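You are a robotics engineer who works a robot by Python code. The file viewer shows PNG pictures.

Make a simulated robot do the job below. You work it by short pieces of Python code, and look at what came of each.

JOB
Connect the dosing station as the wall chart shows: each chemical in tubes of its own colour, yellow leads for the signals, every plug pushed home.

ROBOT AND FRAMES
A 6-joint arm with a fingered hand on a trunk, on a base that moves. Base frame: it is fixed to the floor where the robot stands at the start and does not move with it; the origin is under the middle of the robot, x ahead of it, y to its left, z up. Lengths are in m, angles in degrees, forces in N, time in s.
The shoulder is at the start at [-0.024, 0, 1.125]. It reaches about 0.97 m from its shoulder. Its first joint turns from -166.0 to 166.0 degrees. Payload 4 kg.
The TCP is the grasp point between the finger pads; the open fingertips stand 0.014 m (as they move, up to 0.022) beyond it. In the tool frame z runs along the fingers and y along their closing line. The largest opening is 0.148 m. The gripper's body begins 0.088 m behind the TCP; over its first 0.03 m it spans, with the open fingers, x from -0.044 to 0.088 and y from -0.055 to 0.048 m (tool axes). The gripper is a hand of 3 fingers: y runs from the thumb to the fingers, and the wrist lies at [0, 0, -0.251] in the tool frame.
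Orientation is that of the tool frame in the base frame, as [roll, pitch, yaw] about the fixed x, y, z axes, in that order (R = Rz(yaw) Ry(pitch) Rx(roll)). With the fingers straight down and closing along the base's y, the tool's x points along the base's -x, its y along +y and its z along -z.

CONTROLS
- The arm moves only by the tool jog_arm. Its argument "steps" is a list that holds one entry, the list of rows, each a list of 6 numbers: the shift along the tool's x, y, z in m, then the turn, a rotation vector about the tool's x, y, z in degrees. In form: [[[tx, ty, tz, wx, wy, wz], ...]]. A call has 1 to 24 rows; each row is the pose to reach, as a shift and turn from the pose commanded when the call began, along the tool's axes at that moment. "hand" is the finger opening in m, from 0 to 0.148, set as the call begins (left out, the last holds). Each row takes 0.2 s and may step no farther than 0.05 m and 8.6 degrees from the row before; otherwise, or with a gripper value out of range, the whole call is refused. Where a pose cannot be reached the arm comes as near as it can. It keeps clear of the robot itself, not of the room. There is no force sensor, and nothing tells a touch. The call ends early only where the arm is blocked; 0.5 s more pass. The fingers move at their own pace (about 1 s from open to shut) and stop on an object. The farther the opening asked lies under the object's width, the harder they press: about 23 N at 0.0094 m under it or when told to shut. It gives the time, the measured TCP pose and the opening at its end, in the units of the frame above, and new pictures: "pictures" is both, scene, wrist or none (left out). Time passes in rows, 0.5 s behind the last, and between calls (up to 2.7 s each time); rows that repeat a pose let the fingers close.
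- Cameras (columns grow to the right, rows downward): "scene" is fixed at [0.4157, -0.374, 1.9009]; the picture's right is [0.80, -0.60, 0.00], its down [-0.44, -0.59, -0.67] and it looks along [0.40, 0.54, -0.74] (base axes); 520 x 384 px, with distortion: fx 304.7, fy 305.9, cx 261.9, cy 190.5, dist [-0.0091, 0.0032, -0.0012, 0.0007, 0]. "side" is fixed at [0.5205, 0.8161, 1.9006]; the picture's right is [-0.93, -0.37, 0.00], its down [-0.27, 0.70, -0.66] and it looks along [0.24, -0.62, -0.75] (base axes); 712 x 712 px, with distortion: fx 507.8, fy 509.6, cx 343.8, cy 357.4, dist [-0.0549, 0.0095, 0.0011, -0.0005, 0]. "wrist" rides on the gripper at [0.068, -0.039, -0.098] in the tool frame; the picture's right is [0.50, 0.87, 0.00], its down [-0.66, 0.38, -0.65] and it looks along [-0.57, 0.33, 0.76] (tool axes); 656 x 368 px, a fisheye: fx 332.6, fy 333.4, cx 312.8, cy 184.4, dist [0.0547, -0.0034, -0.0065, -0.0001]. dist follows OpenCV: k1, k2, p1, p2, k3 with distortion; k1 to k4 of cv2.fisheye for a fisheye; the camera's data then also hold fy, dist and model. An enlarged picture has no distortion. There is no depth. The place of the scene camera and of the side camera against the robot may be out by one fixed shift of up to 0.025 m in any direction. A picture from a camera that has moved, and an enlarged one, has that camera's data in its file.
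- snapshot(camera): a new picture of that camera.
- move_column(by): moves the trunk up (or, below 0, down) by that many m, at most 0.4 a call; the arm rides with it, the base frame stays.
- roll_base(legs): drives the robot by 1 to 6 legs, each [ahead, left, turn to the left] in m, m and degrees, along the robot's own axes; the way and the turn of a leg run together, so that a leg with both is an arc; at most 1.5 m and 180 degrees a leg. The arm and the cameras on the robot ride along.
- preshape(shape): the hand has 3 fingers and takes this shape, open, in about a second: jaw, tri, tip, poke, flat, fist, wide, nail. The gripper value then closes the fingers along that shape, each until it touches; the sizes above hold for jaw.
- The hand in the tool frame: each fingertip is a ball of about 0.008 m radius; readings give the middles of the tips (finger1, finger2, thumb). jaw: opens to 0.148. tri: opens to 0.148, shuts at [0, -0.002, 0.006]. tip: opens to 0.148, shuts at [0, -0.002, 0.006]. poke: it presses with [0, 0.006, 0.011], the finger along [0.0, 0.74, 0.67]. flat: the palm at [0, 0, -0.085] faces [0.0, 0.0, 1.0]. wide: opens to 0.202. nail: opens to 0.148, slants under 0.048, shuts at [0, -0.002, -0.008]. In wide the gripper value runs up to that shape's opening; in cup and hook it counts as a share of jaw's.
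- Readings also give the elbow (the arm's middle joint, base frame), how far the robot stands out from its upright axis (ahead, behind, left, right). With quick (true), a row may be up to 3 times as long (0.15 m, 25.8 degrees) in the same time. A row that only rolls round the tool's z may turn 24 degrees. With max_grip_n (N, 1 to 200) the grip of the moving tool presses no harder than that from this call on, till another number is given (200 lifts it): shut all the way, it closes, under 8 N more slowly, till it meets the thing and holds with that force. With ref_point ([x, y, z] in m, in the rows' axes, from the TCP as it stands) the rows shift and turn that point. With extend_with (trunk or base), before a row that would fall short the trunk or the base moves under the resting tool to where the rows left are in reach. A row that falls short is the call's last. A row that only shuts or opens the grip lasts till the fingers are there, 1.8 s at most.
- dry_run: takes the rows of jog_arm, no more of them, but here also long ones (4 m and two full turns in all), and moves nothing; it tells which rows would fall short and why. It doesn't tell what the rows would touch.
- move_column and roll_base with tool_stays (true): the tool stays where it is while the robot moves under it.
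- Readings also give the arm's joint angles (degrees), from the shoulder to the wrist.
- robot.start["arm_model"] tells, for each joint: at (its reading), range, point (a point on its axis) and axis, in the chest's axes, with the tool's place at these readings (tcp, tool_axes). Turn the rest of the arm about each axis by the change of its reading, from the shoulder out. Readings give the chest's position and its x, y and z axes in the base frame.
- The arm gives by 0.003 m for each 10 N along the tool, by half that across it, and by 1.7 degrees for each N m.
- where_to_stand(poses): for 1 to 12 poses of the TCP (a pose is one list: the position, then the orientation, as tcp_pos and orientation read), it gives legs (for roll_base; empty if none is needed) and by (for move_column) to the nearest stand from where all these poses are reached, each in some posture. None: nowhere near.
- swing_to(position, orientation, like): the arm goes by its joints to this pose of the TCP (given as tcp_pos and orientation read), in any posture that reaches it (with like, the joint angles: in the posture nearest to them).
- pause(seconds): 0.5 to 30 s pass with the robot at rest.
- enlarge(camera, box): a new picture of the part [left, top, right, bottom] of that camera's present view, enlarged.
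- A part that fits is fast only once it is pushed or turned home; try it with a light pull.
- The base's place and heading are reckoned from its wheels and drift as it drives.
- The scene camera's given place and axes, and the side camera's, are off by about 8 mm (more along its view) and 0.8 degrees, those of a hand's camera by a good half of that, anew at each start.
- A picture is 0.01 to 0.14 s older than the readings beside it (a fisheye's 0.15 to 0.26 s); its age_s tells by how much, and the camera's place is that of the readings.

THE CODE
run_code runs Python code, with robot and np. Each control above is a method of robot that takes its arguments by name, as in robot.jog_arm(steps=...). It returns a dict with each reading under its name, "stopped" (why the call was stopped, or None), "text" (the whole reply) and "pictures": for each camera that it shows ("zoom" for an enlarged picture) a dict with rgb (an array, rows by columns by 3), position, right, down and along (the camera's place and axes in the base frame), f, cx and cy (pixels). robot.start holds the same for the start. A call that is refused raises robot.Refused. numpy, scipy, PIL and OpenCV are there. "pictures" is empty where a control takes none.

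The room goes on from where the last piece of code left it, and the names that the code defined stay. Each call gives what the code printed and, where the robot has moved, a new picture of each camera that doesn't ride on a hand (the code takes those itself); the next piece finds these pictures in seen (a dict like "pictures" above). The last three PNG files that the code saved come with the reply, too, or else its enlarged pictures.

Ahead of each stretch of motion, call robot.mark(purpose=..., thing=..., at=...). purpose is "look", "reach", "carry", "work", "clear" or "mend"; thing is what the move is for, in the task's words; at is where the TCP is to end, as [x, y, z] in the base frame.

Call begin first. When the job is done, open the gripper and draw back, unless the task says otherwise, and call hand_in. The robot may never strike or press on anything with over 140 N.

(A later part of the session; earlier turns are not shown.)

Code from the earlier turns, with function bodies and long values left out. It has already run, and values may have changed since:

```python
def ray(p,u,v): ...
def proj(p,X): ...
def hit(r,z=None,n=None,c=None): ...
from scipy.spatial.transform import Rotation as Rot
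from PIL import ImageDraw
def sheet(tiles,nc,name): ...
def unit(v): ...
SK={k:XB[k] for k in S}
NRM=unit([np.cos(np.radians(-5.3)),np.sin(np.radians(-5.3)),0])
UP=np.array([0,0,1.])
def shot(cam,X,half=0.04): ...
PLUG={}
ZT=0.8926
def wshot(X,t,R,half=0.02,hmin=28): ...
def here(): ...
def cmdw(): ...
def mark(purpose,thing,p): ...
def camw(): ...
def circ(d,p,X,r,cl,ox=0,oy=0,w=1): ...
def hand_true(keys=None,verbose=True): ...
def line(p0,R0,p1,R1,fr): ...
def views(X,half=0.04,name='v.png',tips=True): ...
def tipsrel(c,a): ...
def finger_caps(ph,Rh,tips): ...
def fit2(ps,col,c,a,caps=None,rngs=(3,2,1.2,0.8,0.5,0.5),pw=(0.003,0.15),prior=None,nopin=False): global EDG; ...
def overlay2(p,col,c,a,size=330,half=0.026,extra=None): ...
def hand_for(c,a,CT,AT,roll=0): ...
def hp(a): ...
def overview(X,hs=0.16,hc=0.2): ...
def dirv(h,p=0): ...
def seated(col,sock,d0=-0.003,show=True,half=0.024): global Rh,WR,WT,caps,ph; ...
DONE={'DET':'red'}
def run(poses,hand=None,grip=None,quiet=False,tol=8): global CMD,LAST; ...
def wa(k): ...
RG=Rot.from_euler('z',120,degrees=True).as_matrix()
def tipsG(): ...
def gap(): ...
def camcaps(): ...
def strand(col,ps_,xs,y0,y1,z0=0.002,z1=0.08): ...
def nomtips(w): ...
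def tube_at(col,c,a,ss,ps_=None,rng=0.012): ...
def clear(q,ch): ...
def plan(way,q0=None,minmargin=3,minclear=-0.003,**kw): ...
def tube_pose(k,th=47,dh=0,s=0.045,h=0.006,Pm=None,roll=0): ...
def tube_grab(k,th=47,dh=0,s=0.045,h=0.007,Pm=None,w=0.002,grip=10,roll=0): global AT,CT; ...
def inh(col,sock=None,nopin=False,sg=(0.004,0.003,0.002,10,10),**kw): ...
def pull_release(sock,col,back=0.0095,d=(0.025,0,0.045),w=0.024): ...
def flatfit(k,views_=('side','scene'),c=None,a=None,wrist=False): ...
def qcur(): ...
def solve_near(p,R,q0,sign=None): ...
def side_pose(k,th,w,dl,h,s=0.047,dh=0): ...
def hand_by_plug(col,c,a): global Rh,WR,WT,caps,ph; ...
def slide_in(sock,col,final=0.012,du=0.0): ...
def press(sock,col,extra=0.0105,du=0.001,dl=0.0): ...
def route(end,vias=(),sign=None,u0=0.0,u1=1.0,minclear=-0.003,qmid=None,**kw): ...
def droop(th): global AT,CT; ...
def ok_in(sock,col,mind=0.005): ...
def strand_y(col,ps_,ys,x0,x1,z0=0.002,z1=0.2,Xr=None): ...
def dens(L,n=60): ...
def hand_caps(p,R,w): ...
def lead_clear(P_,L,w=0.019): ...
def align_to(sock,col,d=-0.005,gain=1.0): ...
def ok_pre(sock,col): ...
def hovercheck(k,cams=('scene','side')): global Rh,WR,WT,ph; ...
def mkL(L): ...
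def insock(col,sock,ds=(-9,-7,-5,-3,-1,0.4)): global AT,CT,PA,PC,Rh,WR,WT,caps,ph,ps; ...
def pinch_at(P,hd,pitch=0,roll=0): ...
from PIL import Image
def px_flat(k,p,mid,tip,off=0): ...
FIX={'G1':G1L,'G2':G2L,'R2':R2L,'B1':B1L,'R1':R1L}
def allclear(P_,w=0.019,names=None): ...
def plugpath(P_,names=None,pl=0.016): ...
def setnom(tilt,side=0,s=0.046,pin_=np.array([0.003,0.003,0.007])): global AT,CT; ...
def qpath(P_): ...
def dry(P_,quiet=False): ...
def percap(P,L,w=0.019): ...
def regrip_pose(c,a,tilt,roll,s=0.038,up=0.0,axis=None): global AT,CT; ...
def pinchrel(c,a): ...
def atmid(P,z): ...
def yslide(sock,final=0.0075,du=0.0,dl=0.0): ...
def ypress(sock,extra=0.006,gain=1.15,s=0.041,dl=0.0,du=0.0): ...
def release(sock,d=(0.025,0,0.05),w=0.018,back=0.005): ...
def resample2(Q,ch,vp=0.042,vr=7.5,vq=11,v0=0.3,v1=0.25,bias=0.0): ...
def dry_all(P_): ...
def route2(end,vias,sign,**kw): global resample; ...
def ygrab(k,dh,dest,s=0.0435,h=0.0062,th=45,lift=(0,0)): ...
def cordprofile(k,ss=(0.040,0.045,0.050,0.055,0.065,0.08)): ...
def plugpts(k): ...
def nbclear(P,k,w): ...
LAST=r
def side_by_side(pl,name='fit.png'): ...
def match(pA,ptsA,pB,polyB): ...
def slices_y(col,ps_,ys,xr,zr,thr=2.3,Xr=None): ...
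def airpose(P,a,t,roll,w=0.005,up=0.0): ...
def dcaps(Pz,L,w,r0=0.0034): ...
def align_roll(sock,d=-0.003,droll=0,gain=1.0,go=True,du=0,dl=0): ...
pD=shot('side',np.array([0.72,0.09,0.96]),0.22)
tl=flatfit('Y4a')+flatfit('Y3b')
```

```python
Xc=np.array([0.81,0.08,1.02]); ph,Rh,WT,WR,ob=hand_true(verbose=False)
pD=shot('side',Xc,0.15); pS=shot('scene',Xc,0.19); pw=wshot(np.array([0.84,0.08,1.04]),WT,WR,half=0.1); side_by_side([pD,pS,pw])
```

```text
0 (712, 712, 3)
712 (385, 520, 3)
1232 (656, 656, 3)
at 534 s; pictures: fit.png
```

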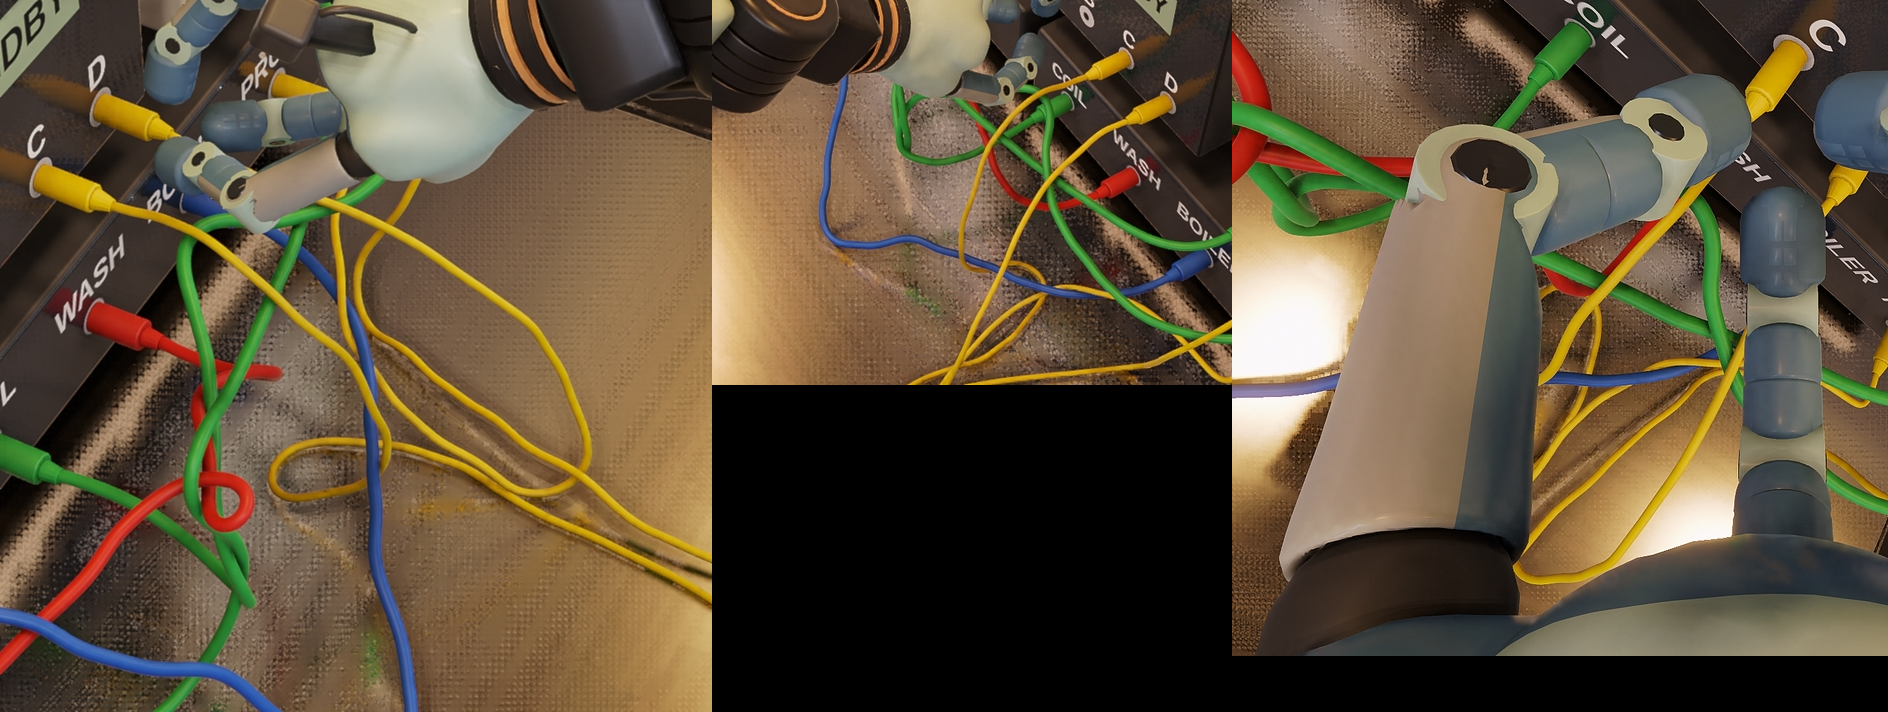

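```python
print('D'); Dn=match(pD,[(320,198),(380,225),(450,267),(520,315),(560,370),(583,430),(585,470)],pS,[(420,122),(380,142),(345,175),(318,220),(295,270),(272,320),(252,360),(245,380)])
print('C'); Cn=match(pD,[(115,207),(170,222),(220,252),(280,300),(330,340),(365,385),(385,440),(384,465)],pS,[(375,76),(345,88),(305,110),(283,140),(268,180),(252,220),(249,255),(255,268)])
print('G2'); G2m=match(pD,[(370,190),(320,210),(270,221),(215,227),(187,250),(190,300),(205,350),(210,400)],pS,[(500,338),(450,325),(400,295),(360,240),(340,195),(335,150),(338,110),(320,92),(290,90)])
print('G1'); G1m=match(pD,[(298,230),(285,270),(262,320),(238,370),(205,420),(192,480)],pS,[(515,238),(470,243),(420,225),(350,182),(300,145),(250,105),(215,80)])
print('Y3'); Y3m=match(pD,[(412,190),(385,225),(362,270),(365,315),(410,358),(480,412),(560,462),(640,520)],pS,[(518,323),(470,345),(420,360),(340,372),(270,382),(240,384)])
```

```text
D
(320, 198) [341. 181.] [0.8451 0.0329 1.059 ] 0.3
(380, 225) [320. 217.] [0.82   0.0254 1.0451] 0.3
(450, 267) [296. 268.] [0.7907 0.0146 1.02  ] 0.2
(520, 315) [270. 323.] [0.7601 0.0037 0.9903] 0.2
(560, 370) [251. 364.] [0.7404 0.0002 0.9583] 0.0
(583, 430) [245. 380.] [0.7319 0.004  0.9294] 13.1
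(585, 470) [245. 380.] [0.7322 0.0108 0.9124] 23.6
C
(115, 207) [372.  77.] [0.9176 0.0837 1.0729] 0.2
(170, 222) [343.  89.] [0.8908 0.0861 1.0762] 0.2
(220, 252) [314. 105.] [0.8666 0.0902 1.0716] 0.2
(280, 300) [284. 138.] [0.8397 0.0901 1.053 ] 0.0
(330, 340) [269. 178.] [0.8201 0.0824 1.0284] 0.3
(365, 385) [255. 212.] [0.8053 0.0787 1.0021] 0.2
(385, 440) [250. 249.] [0.7973 0.0743 0.9644] 0.0
(384, 465) [255. 268.] [0.7995 0.0696 0.9412] 0.4
G2
(370, 190) [358. 237.] [ 0.8346 -0.0002  1.0377] 0.0
(320, 210) [457. 327.] [ 0.8852 -0.0647  0.9479] 0.1
(270, 221) [495. 337.] [ 0.9178 -0.0776  0.9165] 0.2
(215, 227) [316.  92.] [0.8682 0.0903 1.0857] 0.1
(187, 250) [338. 110.] [0.885  0.0834 1.0593] 0.2
(190, 300) [336. 136.] [0.8854 0.0826 1.0277] 0.0
(205, 350) [338. 175.] [0.8835 0.0742 0.9881] 0.1
(210, 400) [424. 309.] [ 0.9209 -0.005   0.8556] 0.1
G1
(298, 230) [325. 164.] [0.8471 0.0524 1.0567] 0.1
(285, 270) [299. 144.] [0.8429 0.0769 1.0572] 0.0
(262, 320) [275. 125.] [0.8422 0.1036 1.0531] 0.0
(238, 370) [254. 108.] [0.8424 0.1287 1.0477] 0.0
(205, 420) [249. 105.] [0.8509 0.1447 1.0297] 0.1
(192, 480) [215.  80.] [0.8424 0.1781 1.0326] 1.5
Y3
(412, 190) [429. 357.] [ 0.8423 -0.0766  0.9664] 0.2
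(385, 225) [430. 357.] [ 0.8531 -0.0697  0.9449] 0.1
(362, 270) [425. 359.] [ 0.8611 -0.06    0.9197] 0.2
(365, 315) [405. 362.] [ 0.8545 -0.0475  0.9026] 0.1
(410, 358) [359. 369.] [ 0.8239 -0.0302  0.9011] 0.4
(480, 412) [297. 378.] [ 0.78   -0.0082  0.9034] 0.2
(560, 462) [240. 384.] [0.7366 0.0114 0.9101] 7.1
(640, 520) [240. 384.] [0.7157 0.0156 0.9013] 52.7
at 534 s; pictures: none, as the robot has not moved
```

```python
FIX['Y2D']=dens(np.array([(0.914,0.033,1.073),(0.88,0.035,1.071)]+Dn[:5].tolist()+[(0.72,0.012,0.92)]))
FIX['Y4C']=dens(np.array(Cn))
FIX['G1']=dens(np.array([(0.904,-0.081,1.073),(0.869,-0.056,1.069),(0.856,-0.025,1.064),(0.847,0.052,1.057),(0.843,0.077,1.057),(0.842,0.104,1.053),(0.842,0.129,1.048),(0.835,0.178,1.055),(0.83,0.187,0.993),(0.856,0.218,0.942),(0.908,0.265,0.951)]))
FIX['G2']=dens(np.array([(0.898,-0.151,1.073),(0.842,-0.119,1.068),(0.822,-0.049,1.045),(0.835,0.0,1.04),(0.85,0.04,1.06),(0.868,0.07,1.072),(0.883,0.088,1.066),(0.876,0.11,1.058),(0.852,0.14,1.04),(0.839,0.168,0.973)]))
k='Y3b'; c,a=PLUG[k]; l=np.cross(UP,unit(a*[1,1,0])); Pm3=c-0.0445*a+0.0021*l
for dh in (-12,-6,0,6):
    P=tube_pose(k,37,dh,h=0.0075,Pm=Pm3); print(dh,nbclear(P,'Y4a',0.012),np.degrees(solve_near(*P,qcur(),1)).round()); allclear([P],0.012,('Y2D','Y4C','G1','G2','B2'))
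setnom(42); hov=tube_pose(k,37,-6,h=0.04,Pm=Pm3)
P_=route(hov,[(0.78,0.09,1.16),(0.69,0.06,1.09),(0.62,0.04,0.99)],sign=1,u0=0.05,u1=0.93,vp=.04,vr=8.0)
allclear(P_,0.016,('Y2D','Y4C','G1','G2','B2')); ok=dry(P_); print(ok)
```

```text
-12 [16, 27, 58, -8, -6, 22, 27, 37, 54] [  22.   38.   97.   -8.   74. -133.]
G1: 59/10
G2: 57/10
B2: 88/9
Y2D: 29/9
Y4C: 66/10
-6 [18, 29, 58, -8, -6, 24, 26, 34, 49] [  20.   37.   98.  -11.   72. -136.]
G1: 57/10
G2: 57/10
B2: 85/9
Y2D: 32/9
Y4C: 60/10
0 [20, 31, 59, -9, -5, 26, 25, 32, 44] [  19.   36.  100.  -14.   71. -138.]
G1: 56/10
G2: 60/10
B2: 83/9
Y2D: 36/9
Y4C: 56/10
6 [22, 32, 60, -9, -5, 27, 25, 29, 39] [  17.   36.  102.  -17.   69. -140.]
G1: 57/10
G2: 66/10
B2: 82/9
Y2D: 42/9
Y4C: 55/10
rows 30 min clear 0.053 table0 at 29 margin 24 min|q6| 18 end q [  20.   34.   98.  -11.   76. -136.]
(0.845 0.101 1.158 h-11 p12 r12) (0.766 0.086 1.158 h21 p6 r-15) (0.719 0.070 1.122 h52 p-14 r-27) (0.684 0.058 1.083 h89 p-31 r-19) (0.652 0.049 1.043 h134 p-33 r-5) (0.620 0.040 0.990 h172 p-16 r2) (0.599 0.035 0.940 h-179 p-5 r0)
G1: 71/4 77/3 84/3 92/3 99/3 104/3 107/3 110/3 111/3 113/3 114/3 116/3 119/3 121/3 122/4 124/4 126/4 128/4 128/5 128/5 129/5 133/5 138/5 138/9 131/9 121/9 109/10 96/10 82/10 75/10
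G2: 63/3 74/3 85/3 94/3 102/3 108/3 112/3 114/3 116/3 117/3 118/3 120/3 122/3 122/4 123/4 124/4 127/4 129/4 129/5 130/5 133/5 138/5 143/9 135/9 128/9 120/9 109/10 97/10 83/10 75/10
B2: 166/8 172/7 176/7 181/7 186/7 190/6 186/6 182/6 178/6 174/6 171/6 168/6 165/3 160/3 156/3 153/3 150/3 147/3 144/3 142/4 138/4 135/4 133/4 131/4 127/5 124/5 123/5 120/9 109/9 104/9
Y2D: 80/4 87/4 94/3 99/3 104/3 108/3 109/3 109/3 107/3 106/3 104/3 103/3 101/3 100/3 99/3 98/4 97/4 95/4 95/4 94/4 94/4 96/4 98/4 99/5 97/9 86/9 74/9 65/9 55/9 49/9
Y4C: 61/3 73/3 84/3 93/3 101/6 106/6 110/6 112/3 114/3 115/3 115/3 114/3 114/3 114/3 115/3 116/3 116/4 115/4 114/4 114/4 115/4 114/5 113/5 114/5 118/5 113/9 103/9 93/9 84/10 78/10
every row is in reach
(True, 'every row is in reach')
at 534 s; pictures: scene, side
```

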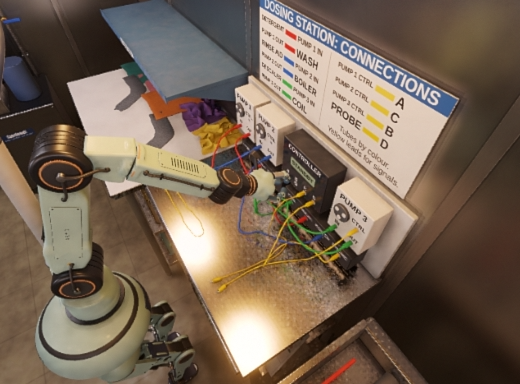

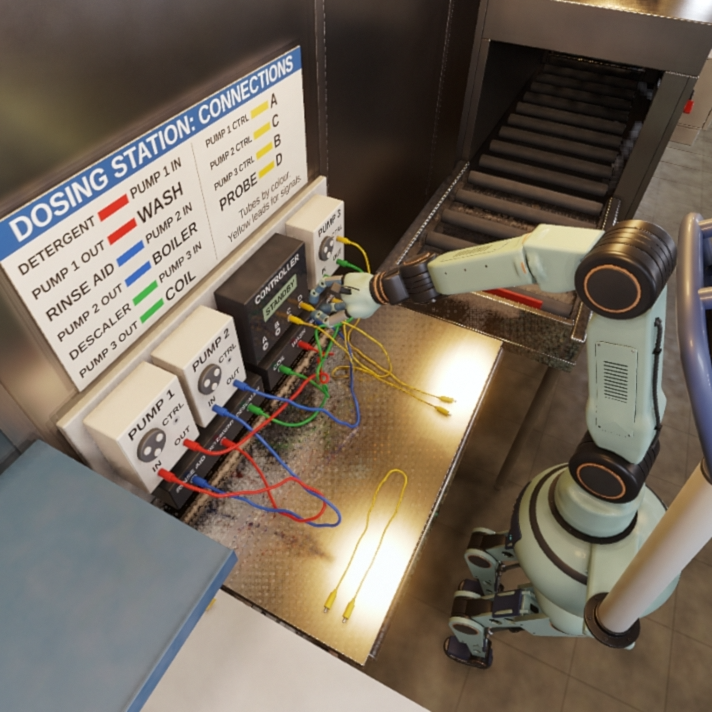

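```python
Pm3=c-0.0435*a+0.002*l
mark('reach','free plug of the yellow lead from PUMP 3 CTRL',tube_pose(k,37,-6,h=0.0068,Pm=Pm3)[0])
run(P_,hand=0.013)
hovercheck('Y3b')
```

```text
t 537.3 err [ 0.2 -0.7 -0.4] [ 0.  -0.4 -0. ] w 0.0115 tips [[11.5, 7.7, 6.8], [-12.0, 7.4, 5.6], [0.2, -13.8, 6.3]] q [ 34.   3. 114.  36.  51. -90.]
t 540.7 err [0.5 0.6 0.3] [-0.1 -0.4 -0.2] w 0.0115 tips [[11.5, 7.7, 6.8], [-12.0, 7.4, 5.6], [0.2, -13.8, 6.3]] q [  20.   33.   98.  -11.   76. -136.]
socks 0 true-cmd [0.5 0.6 0.3]
f1 over table 50.9 along -30.1 lat -1.0 up 44.3 dist 44.3
f2 over table 39.6 along -48.2 lat -10.6 up 32.8 dist 34.4
th over table 39.0 along -45.2 lat 13.7 up 32.3 dist 35.0
at 541 s; pictures: scene, side, fit.png
```

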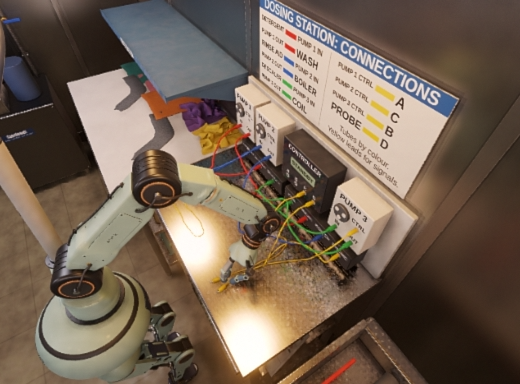

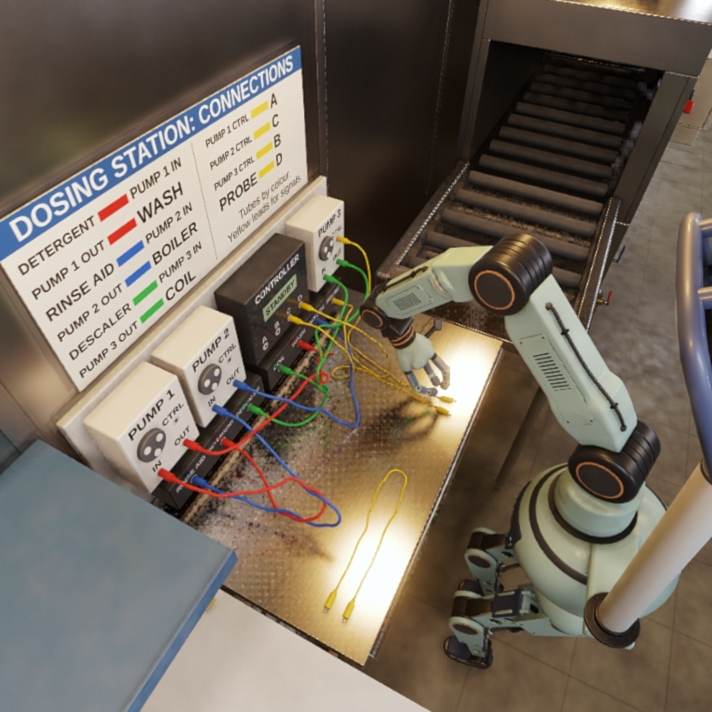

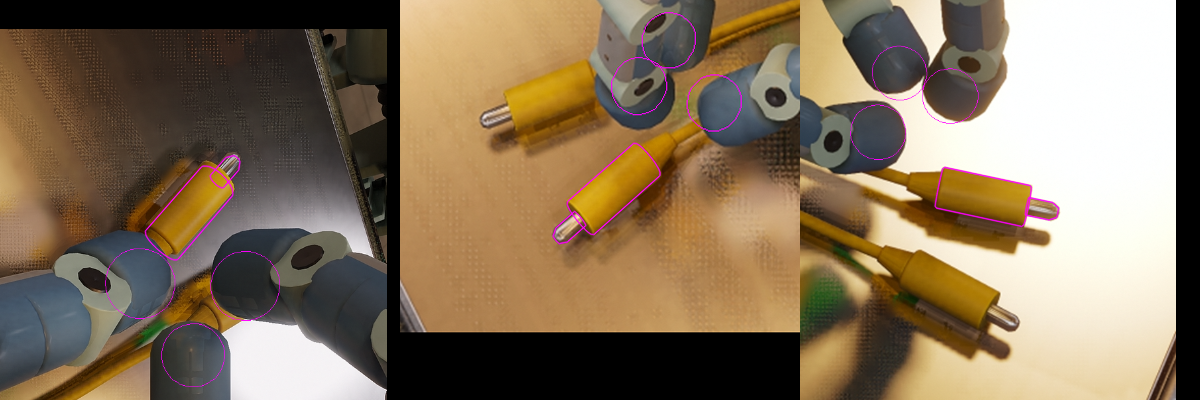

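```python
pc,Rc=cmdw(); p1,R1=tube_pose(k,37,-6,h=0.0075,Pm=Pm3+np.array([0,0.0008,0])); p1=p1-(ph-pc)
run([(pc+(p1-pc)*np.array([fx,fx,fz]),R1) for fx,fz in ((0.6,0.3),(0.95,0.65),(1,0.9),(1,1))],hand=0.0165)
ph,Rh=here(); WT,WR=camw(); tipsrel(c,a); ps_=views(c-0.04*a,half=0.035)
```

```text
t 541.8 err [0.2 0.2 2.6] [-0.3 -0.3 -0.2] w 0.0159 tips [[14.2, 7.4, 5.6], [-13.1, 8.6, 6.0], [-0.4, -14.3, 5.2]] q [  20.   36.   99.  -11.   72. -135.]
f1 over table 22.7 along -26.6 lat 0.4 up 16.2 dist 16.2
f2 over table 8.5 along -46.1 lat -12.2 up 1.7 dist 12.3
th over table 9.0 along -44.1 lat 13.9 up 2.2 dist 14.1
at 542 s; pictures: scene, side, v.png
```

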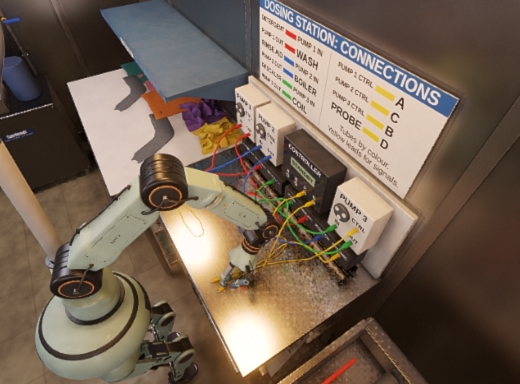

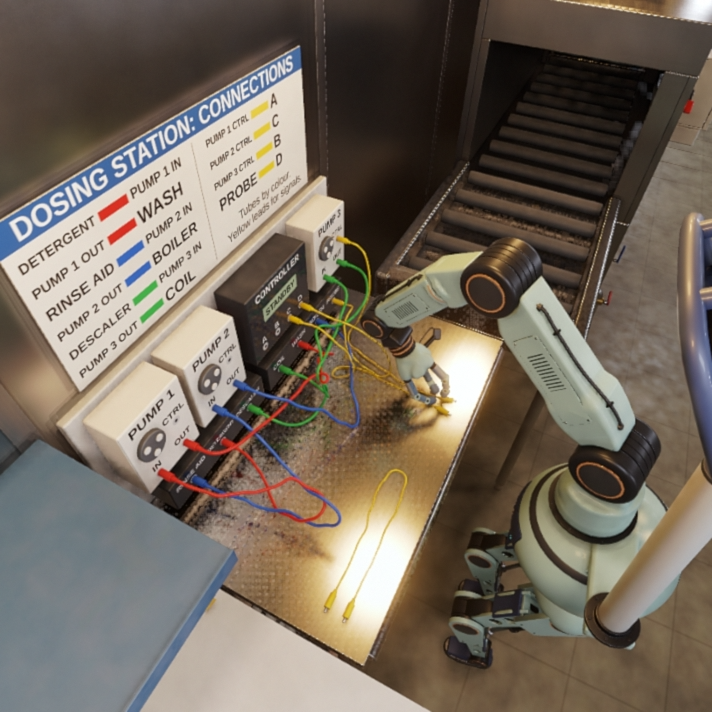

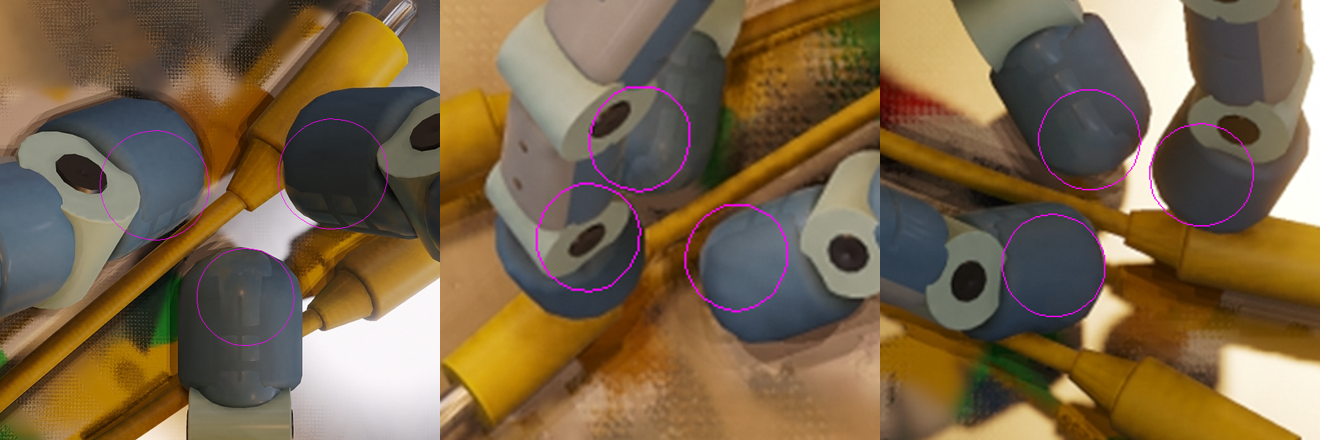

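```python
pc,Rc=cmdw(); run([(pc-UP*0.0012,Rc)]*4,hand=0.0,grip=10); print('gap',round(gap(),1))
AT=(Rc@RG).T@a; CT=np.array([0,0.005,0.006])+0.044*AT
p,R=cmdw(); mark('carry','yellow lead plug to B',SK['B']-NRM*0.07)
run([(p+np.array([0.1*z,0,z]),R) for z in (0.004,0.011,0.022)]); print('gap',round(gap(),1))
inh('yellow',use=(1,2))
```

```text
t 543.0 err [-0.2 -0.2  1.3] [-0.2 -0.4 -0.2] w 0.0001 tips [[9.5, 6.4, 5.7], [-7.6, 6.3, 6.3], [0.9, -3.9, 6.3]] q [  20.   37.   99.  -11.   72. -135.]
gap 13.3
t 544.1 err [-0.4  0.1 -0.3] [-0.  -0.5 -0.3] w 0.0001 tips [[8.1, 5.3, 5.2], [-4.7, 5.0, 7.5], [-0.3, -4.9, 6.2]] q [  20.   35.   99.  -11.   74. -136.]
gap 10.9
t 544.1 w 0.0001 gap 10.9 tilt 46.6 side -10.8 | (along,left,up) R,L,top [[-44.9, -6.7, 1.0], [-44.6, 4.2, 1.0], [-37.8, -1.8, 10.7]] [(134, 0.8), (132, 0.99)] socks 0 [0.554  0.0265 0.9126] heading -168.1 pitch -9.9
at 544 s; pictures: scene, side, fit.png
```

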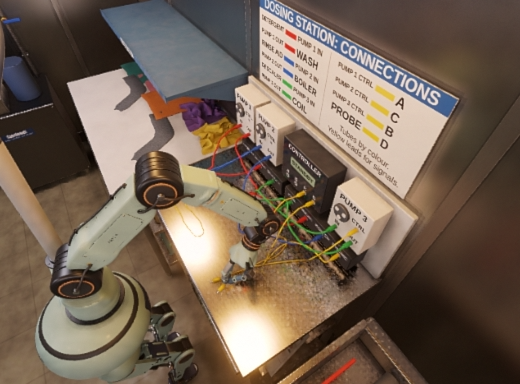

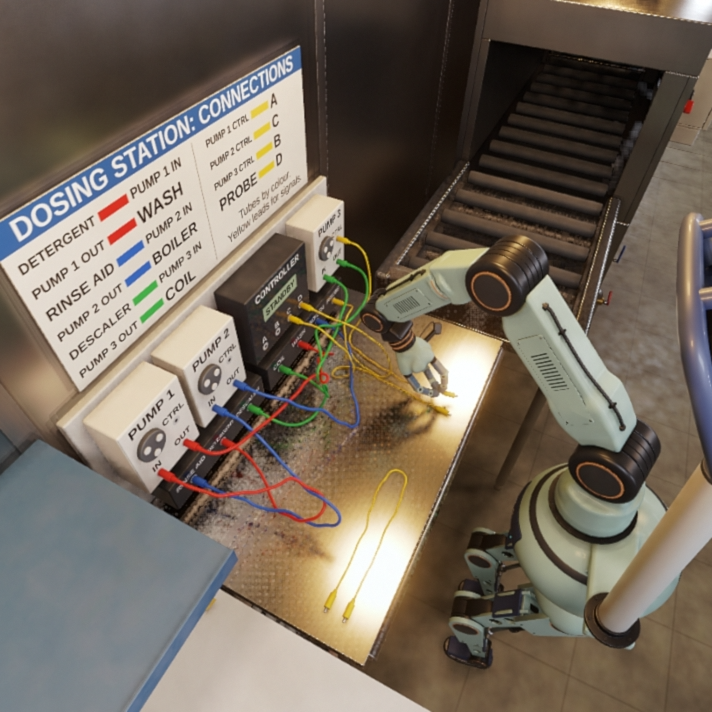

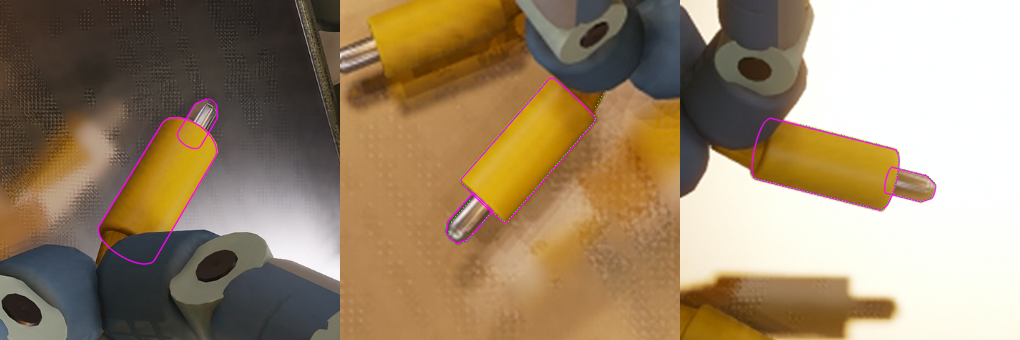

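```python
Xc=ph+Rh@np.array([0,0,0.006]); pD=shot('side',Xc,0.04); pS=shot('scene',Xc,0.05); pw=wshot(Xc,WT,WR,half=0.04)
pl_=[]
for p in (pD,pS,pw):
    im=Image.fromarray(p['rgb']); d=ImageDraw.Draw(im)
    for f in LAST['fingertips']: circ(d,p,ph+Rh@f,0.008,(255,0,255))
    for s_ in (0.024,0.036,0.045,0.06,0.075): q=proj(p,PC-s_*PA)[0]; d.ellipse([q[0]-2,q[1]-2,q[0]+2,q[1]+2],fill=(255,0,0))
    q=dict(p); q['rgb']=np.array(im); pl_.append(q)
side_by_side(pl_)
```

```text
0 (712, 712, 3)
712 (385, 520, 3)
1232 (656, 656, 3)
at 544 s; pictures: fit.png
```

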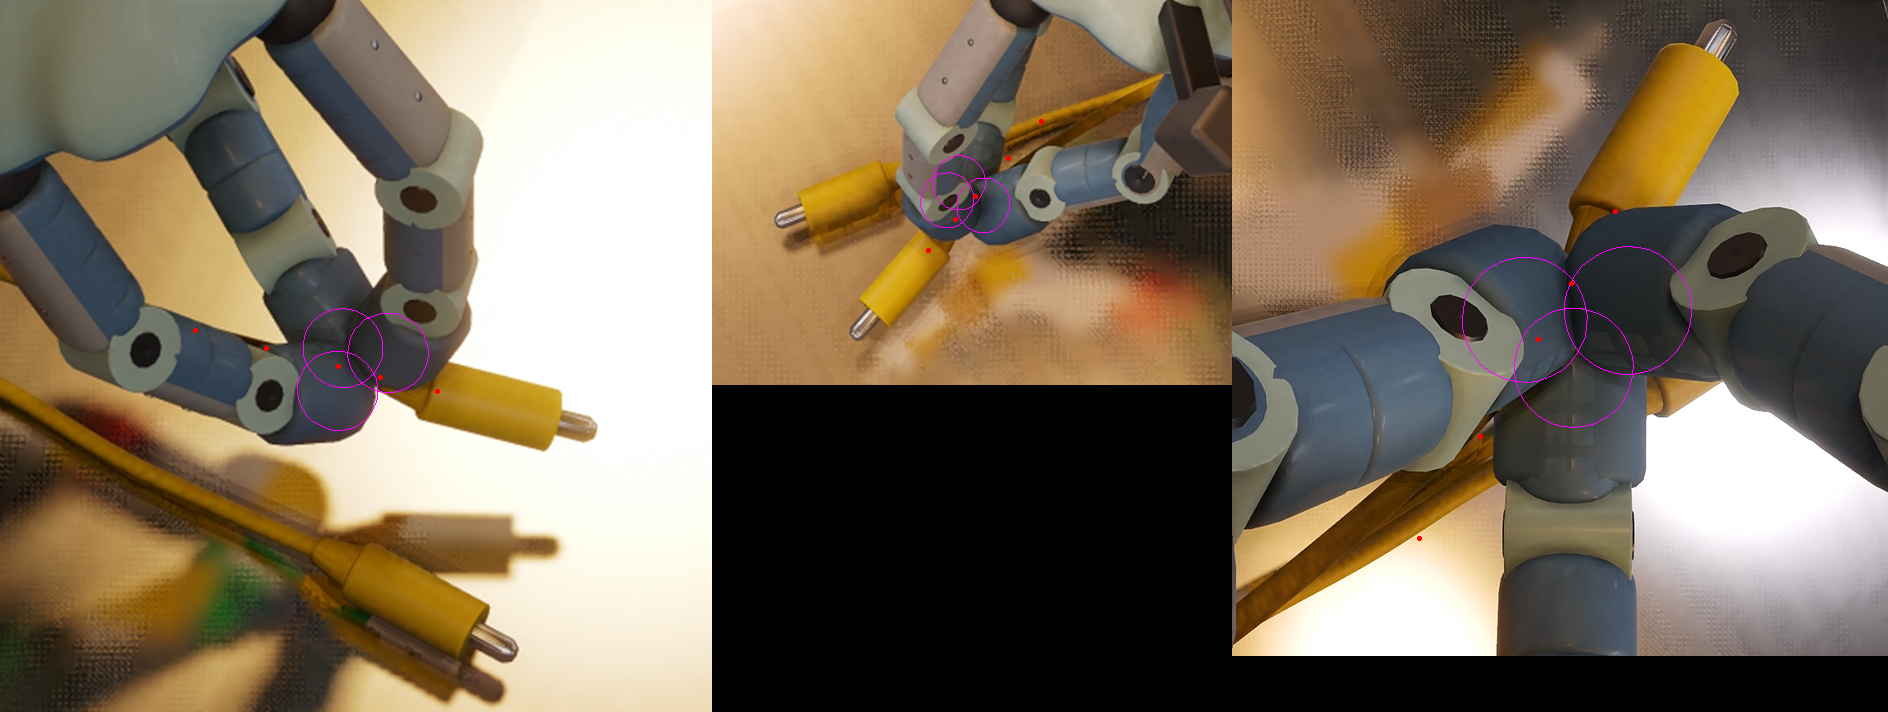

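```python
X=np.array([0.65,0.05,0.90]); pq=[shot('side',X,0.09),shot('scene',X,0.12)]
strand('yellow',pq,np.arange(0.60,0.73,0.01),0.0,0.09,z0=0.0,z1=0.04)
tl=flatfit('Y4a'); side_by_side(pq)
```

```text
0.6 []
0.61 []
0.62 []
0.63 []
0.64 []
0.65 []
0.66 []
0.67 []
0.68 []
0.69 []
0.7 [(0.0248, 20.6, 1.7)]
0.71 [(0.0199, 21.2, 2.0), (0.0255, 28.0, 1.5)]
0.72 [(0.036, 3.0, 1.6), (0.0154, 21.2, 1.9), (0.0116, 25.2, 2.0)]
Y4a [0.556  0.0736 0.8988] heading 166.3 pitch 0.1 [(156, 0.81), (124, 0.6)]
0 (712, 712, 3)
712 (385, 520, 3)
at 544 s; pictures: fit.png
```

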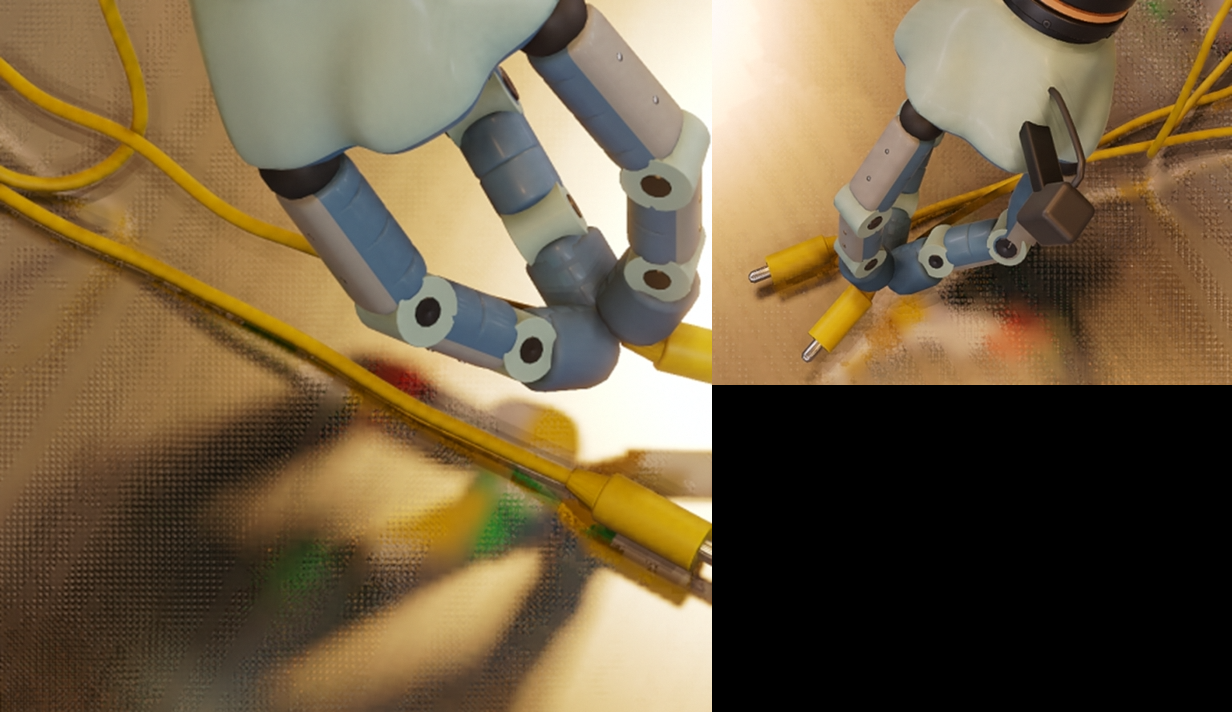

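```python
Y4c=np.array([hit(ray(pq[0],*uv),z=ZT+0.0021) for uv in ((500,445),(400,395),(300,342),(200,293),(100,245))]); print(Y4c.round(4))
S_=np.array([0.633,np.interp(0.633,Y4c[:,0],Y4c[:,1]),ZT+0.0042]); print(S_)
ang=np.radians(-11); an=dirv(115)*np.cos(ang)+UP*np.sin(ang)
face=S_+UP*0.0064+an*0.0185; print('face',face,(face[2]-ZT)*1000)
AT_n=unit(np.array([-0.08,AT[1],AT[2]])); TG=tipsG(); Pm=(TG[0]+TG[1])/2
CTk,ATk=CT.copy(),AT.copy(); CT=Pm+(CTk-Pm)+0.045*(AT_n-ATk); AT=AT_n
p_,R_=hand_for(face+UP*0.007,an,CT,AT,0); end=(p_-(ph-cmdw()[0]),R_@RG.T); print(end[0],np.degrees(solve_near(*end,qcur(),1)).round())
pc,Rc=cmdw(); rows=line(pc,Rc,*end,[0.04,0.12,0.22,0.32,0.42,0.52,0.62,0.72,0.82,0.91,0.97,1]); rows=[(p+UP*0.004*np.sin(np.pi*(i+1)/12),R) for i,(p,R) in enumerate(rows)]
print([round(np.degrees(np.linalg.norm(Rot.from_matrix(b[1]@a_[1].T).as_rotvec())),1) for a_,b in zip([(pc,Rc)]+rows,rows)])
for p,R in rows[::2]+[rows[-1]]: print((p+R@RG@CT).round(4),hp(R@RG@AT))
allclear(rows,0.002,('Y2D','Y4C','G2','B2')); ok=dry(rows); print(ok)
```

```text
[[0.6097 0.0588 0.8947]
 [0.6368 0.0533 0.8947]
 [0.6647 0.0467 0.8947]
 [0.6926 0.0412 0.8947]
 [0.7209 0.036  0.8947]]
[0.633  0.0541 0.8968]
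face [0.6253 0.0705 0.8997] 7.070033585533819
[0.6448 0.0288 0.9233] [  37.   39.   93.   24.   75. -102.]
[np.float64(2.8), np.float64(5.7), np.float64(7.1), np.float64(7.1), np.float64(7.1), np.float64(7.1), np.float64(7.1), np.float64(7.1), np.float64(7.1), np.float64(6.4), np.float64(4.3), np.float64(2.1)]
[0.5553 0.0329 0.914 ] heading -176.8 pitch -9.7
[0.5641 0.0419 0.9146] heading 170.4 pitch -10.0
[0.5766 0.0514 0.9144] heading 156.2 pitch -10.3
[0.5916 0.0598 0.9131] heading 142.0 pitch -10.6
[0.6088 0.0664 0.9109] heading 127.8 pitch -10.8
[0.6228 0.0699 0.9082] heading 117.1 pitch -11.0
[0.6257 0.0704 0.907 ] heading 115.0 pitch -11.0
G2: 67/10 66/10 61/10 58/10 57/10 59/10 64/10 71/10 78/10 86/10 91/10 93/10
B2: 97/9 97/9 98/9 100/9 101/5 99/5 97/5 97/5 97/5 98/5 99/5 99/5
Y2D: 40/9 36/9 32/9 31/9 31/9 32/9 31/5 24/5 18/5 15/5 13/5 13/5
Y4C: 73/10 77/10 82/9 87/9 93/9 99/9 101/5 100/5 100/5 101/5 103/5 104/5
every row is in reach
(True, 'every row is in reach')
at 544 s; pictures: scene, side
```

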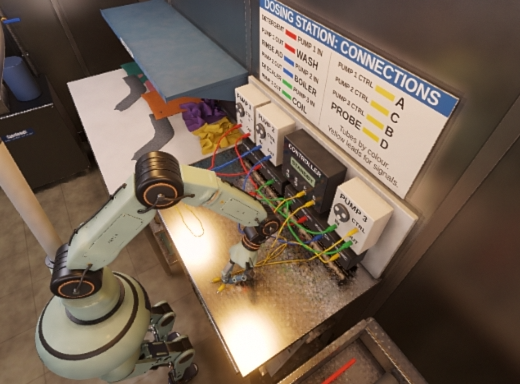

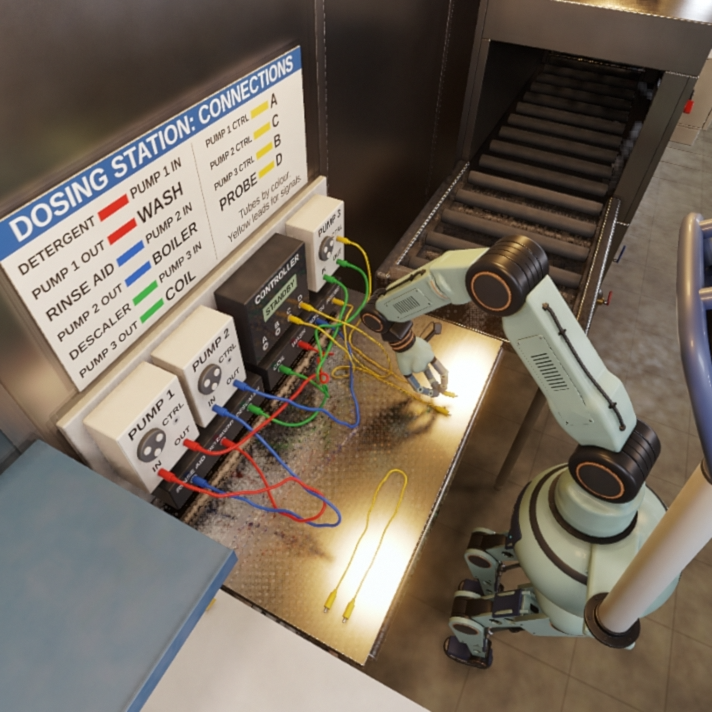

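```python
rows=[(p+UP*0.006*np.sin(np.pi*(i+1)/12),R) for i,(p,R) in enumerate(rows)]
mark('mend','yellow lead plug, to take its cord deeper',end[0]); run(rows); print(gap())
inh('yellow',use=(0,1,2),sg=(0.003,0.003,0.003,8,12)); print((PC[2]-ZT)*1000)
```

```text
t 547.0 err [0.  0.7 1. ] [-0.3 -0.5 -0.4] w 0.0001 tips [[8.8, 3.2, 5.0], [-4.7, 5.0, 7.5], [-0.3, -4.9, 6.2]] q [  37.   38.   94.   24.   75. -102.]
10.911461863563472
t 547.0 w 0.0001 gap 10.9 tilt 46.2 side -13.2 | (along,left,up) R,L,top [[-46.4, -5.5, 1.8], [-45.7, 5.4, 1.9], [-39.0, 1.3, 11.4]] [(121, 0.82), (62, 0.34), (100, 0.63)] socks 0 [0.6207 0.0696 0.9069] heading 123.2 pitch -11.0
14.308081290205
at 547 s; pictures: scene, side, fit.png
```

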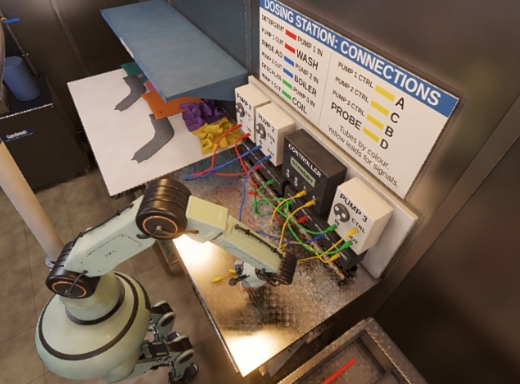

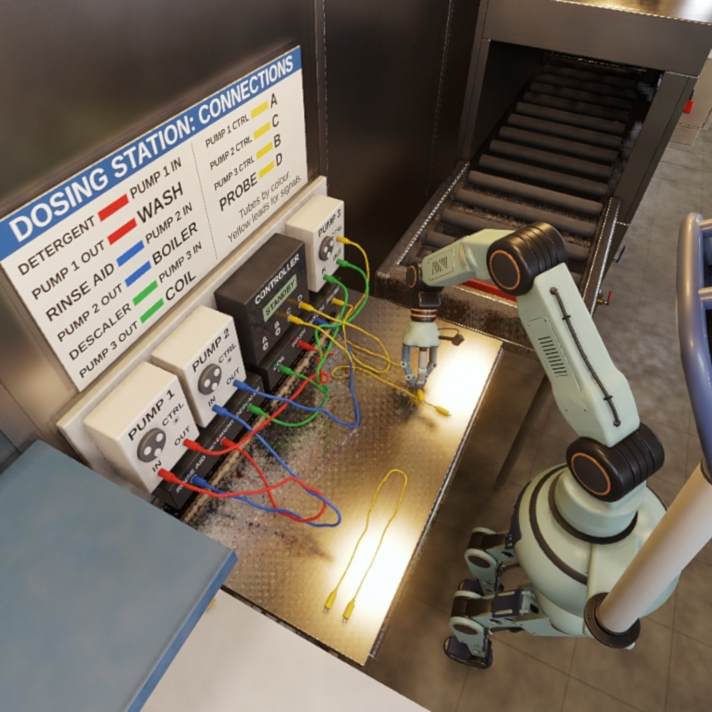

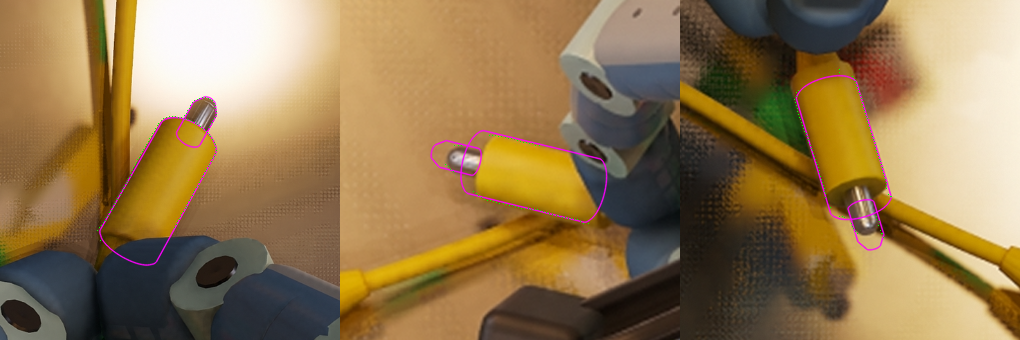

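```python
pp=[shot('side',PC-0.01*PA,0.035),shot('scene',PC-0.01*PA,0.035)]; caps=finger_caps(ph,Rh,LAST['fingertips'])+camcaps()
c2,a2,info=fit2(pp,'yellow',PC-0.003*PA,PA,caps,rngs=(2.5,1.8,1.2,0.8,0.5)); print(c2,hp(a2),info,'offset from wrist fit',((c2-PC)*1000).round(1))
ss=np.arange(0,0.05,0.0002); Pt=c2-ss[:,None]*a2; dy=Pt[:,1]-np.interp(Pt[:,0],Y4c[:,0],Y4c[:,1]); sx=ss[np.argmin(abs(dy))]; print('crossing at s',sx,'axis height there',(c2[2]-sx*a2[2]-ZT)*1000,'face',(c2[2]-ZT)*1000)
sheet([overlay2(p,'yellow',c2,a2,size=340,half=0.03) for p in pp],3,'fit.png')
```

```text
[0.6224 0.0666 0.9068] heading 123.7 pitch -13.4 [(124, 0.66), (92, 0.8)] offset from wrist fit [ 1.7 -3.  -0.1]
crossing at s 0.0148 axis height there 17.61523630820683 face 14.197246566300503
at 547 s; pictures: fit.png
```

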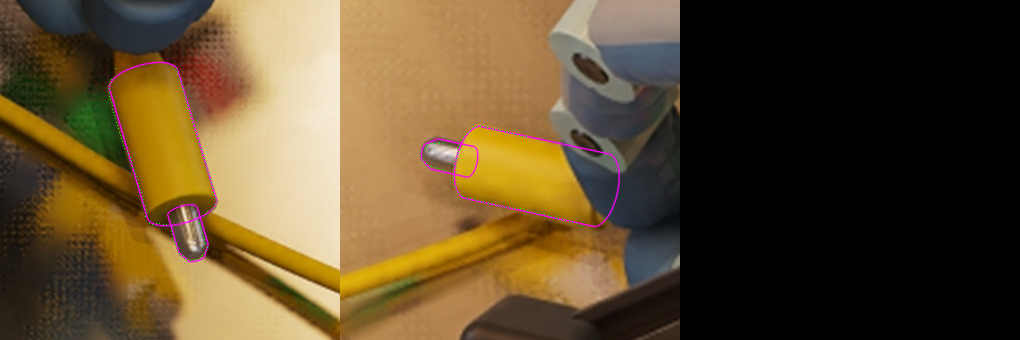

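```python
pc,Rc=cmdw(); h_=unit(a2*[1,1,0]); v=h_*0.0062-UP*0.009
run([(pc+h_*0.0062*fx-UP*0.009*fz,Rc) for fx,fz in ((0.6,0.25),(1,0.7),(1,1))])
run([cmdw()]*2,hand=0.015)
ph,Rh=here(); WT,WR=camw(); caps=finger_caps(ph,Rh,LAST['fingertips'])+camcaps()
pp=[shot('side',c2+v-0.015*a2,0.04),shot('scene',c2+v-0.015*a2,0.04)]
c3,a3,info=fit2(pp,'yellow',c2+v+UP*0.0005,unit(a2+UP*0.03),caps,rngs=(3,2.5,1.8,1.2,0.8,0.5)); print(c3,(c3[2]-ZT)*1000,hp(a3),info)
pw=wshot(c3-0.025*a3,WT,WR,half=0.04); c4,a4,info=fit2([pw],'yellow',c3-(c2-PC),a3,caps,rngs=(3,2.5,1.8,1.2,0.8,0.5),prior=lambda c,a:np.r_[(a-a3)/0.03*0.4,(c[2]-c3[2])/0.001*0.3]); print('wrist',c4,hp(a4),info)
tipsrel(c3,a3); tipsrel(c4,a4)
sheet([overlay2(p,'yellow',c3,a3,size=400,half=0.04) for p in pp]+[overlay2(pw,'yellow',c4,a4,size=400,half=0.045)],3,'fit.png')
```

```text
t 548.0 err [-0.8 -0.4  0.2] [-0.3 -0.5 -0.3] w 0.0001 tips [[8.8, 5.3, 5.1], [-4.7, 5.0, 7.5], [-0.3, -4.9, 6.2]] q [  37.   38.   95.   24.   73. -103.]
t 549.2 err [-0.7 -0.6  0.1] [-0.3 -0.5 -0.4] w 0.016 tips [[14.0, 8.3, 6.2], [-12.4, 7.5, 4.6], [-0.3, -15.9, 5.9]] q [  37.   38.   95.   24.   73. -103.]
[0.6198 0.0692 0.892 ] -0.6277079939698282 heading 124.5 pitch -27.4 [(52, 0.83), (58, 0.83)]
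wrist [0.6126 0.0645 0.9007] heading 127.1 pitch -15.7 [(109, 0.85)]
f1 over table 26.1 along -34.5 lat -1.3 up 12.2 dist 12.3
f2 over table 14.3 along -49.0 lat -8.7 up -8.6 dist 12.2
th over table 12.0 along -42.3 lat 16.8 up -7.8 dist 18.6
f1 over table 26.1 along -29.5 lat -8.6 up 10.4 dist 13.5
f2 over table 14.3 along -48.2 lat -14.9 up -7.2 dist 16.6
th over table 12.0 along -40.4 lat 10.2 up -7.4 dist 12.6
at 549 s; pictures: scene, side, fit.png
```

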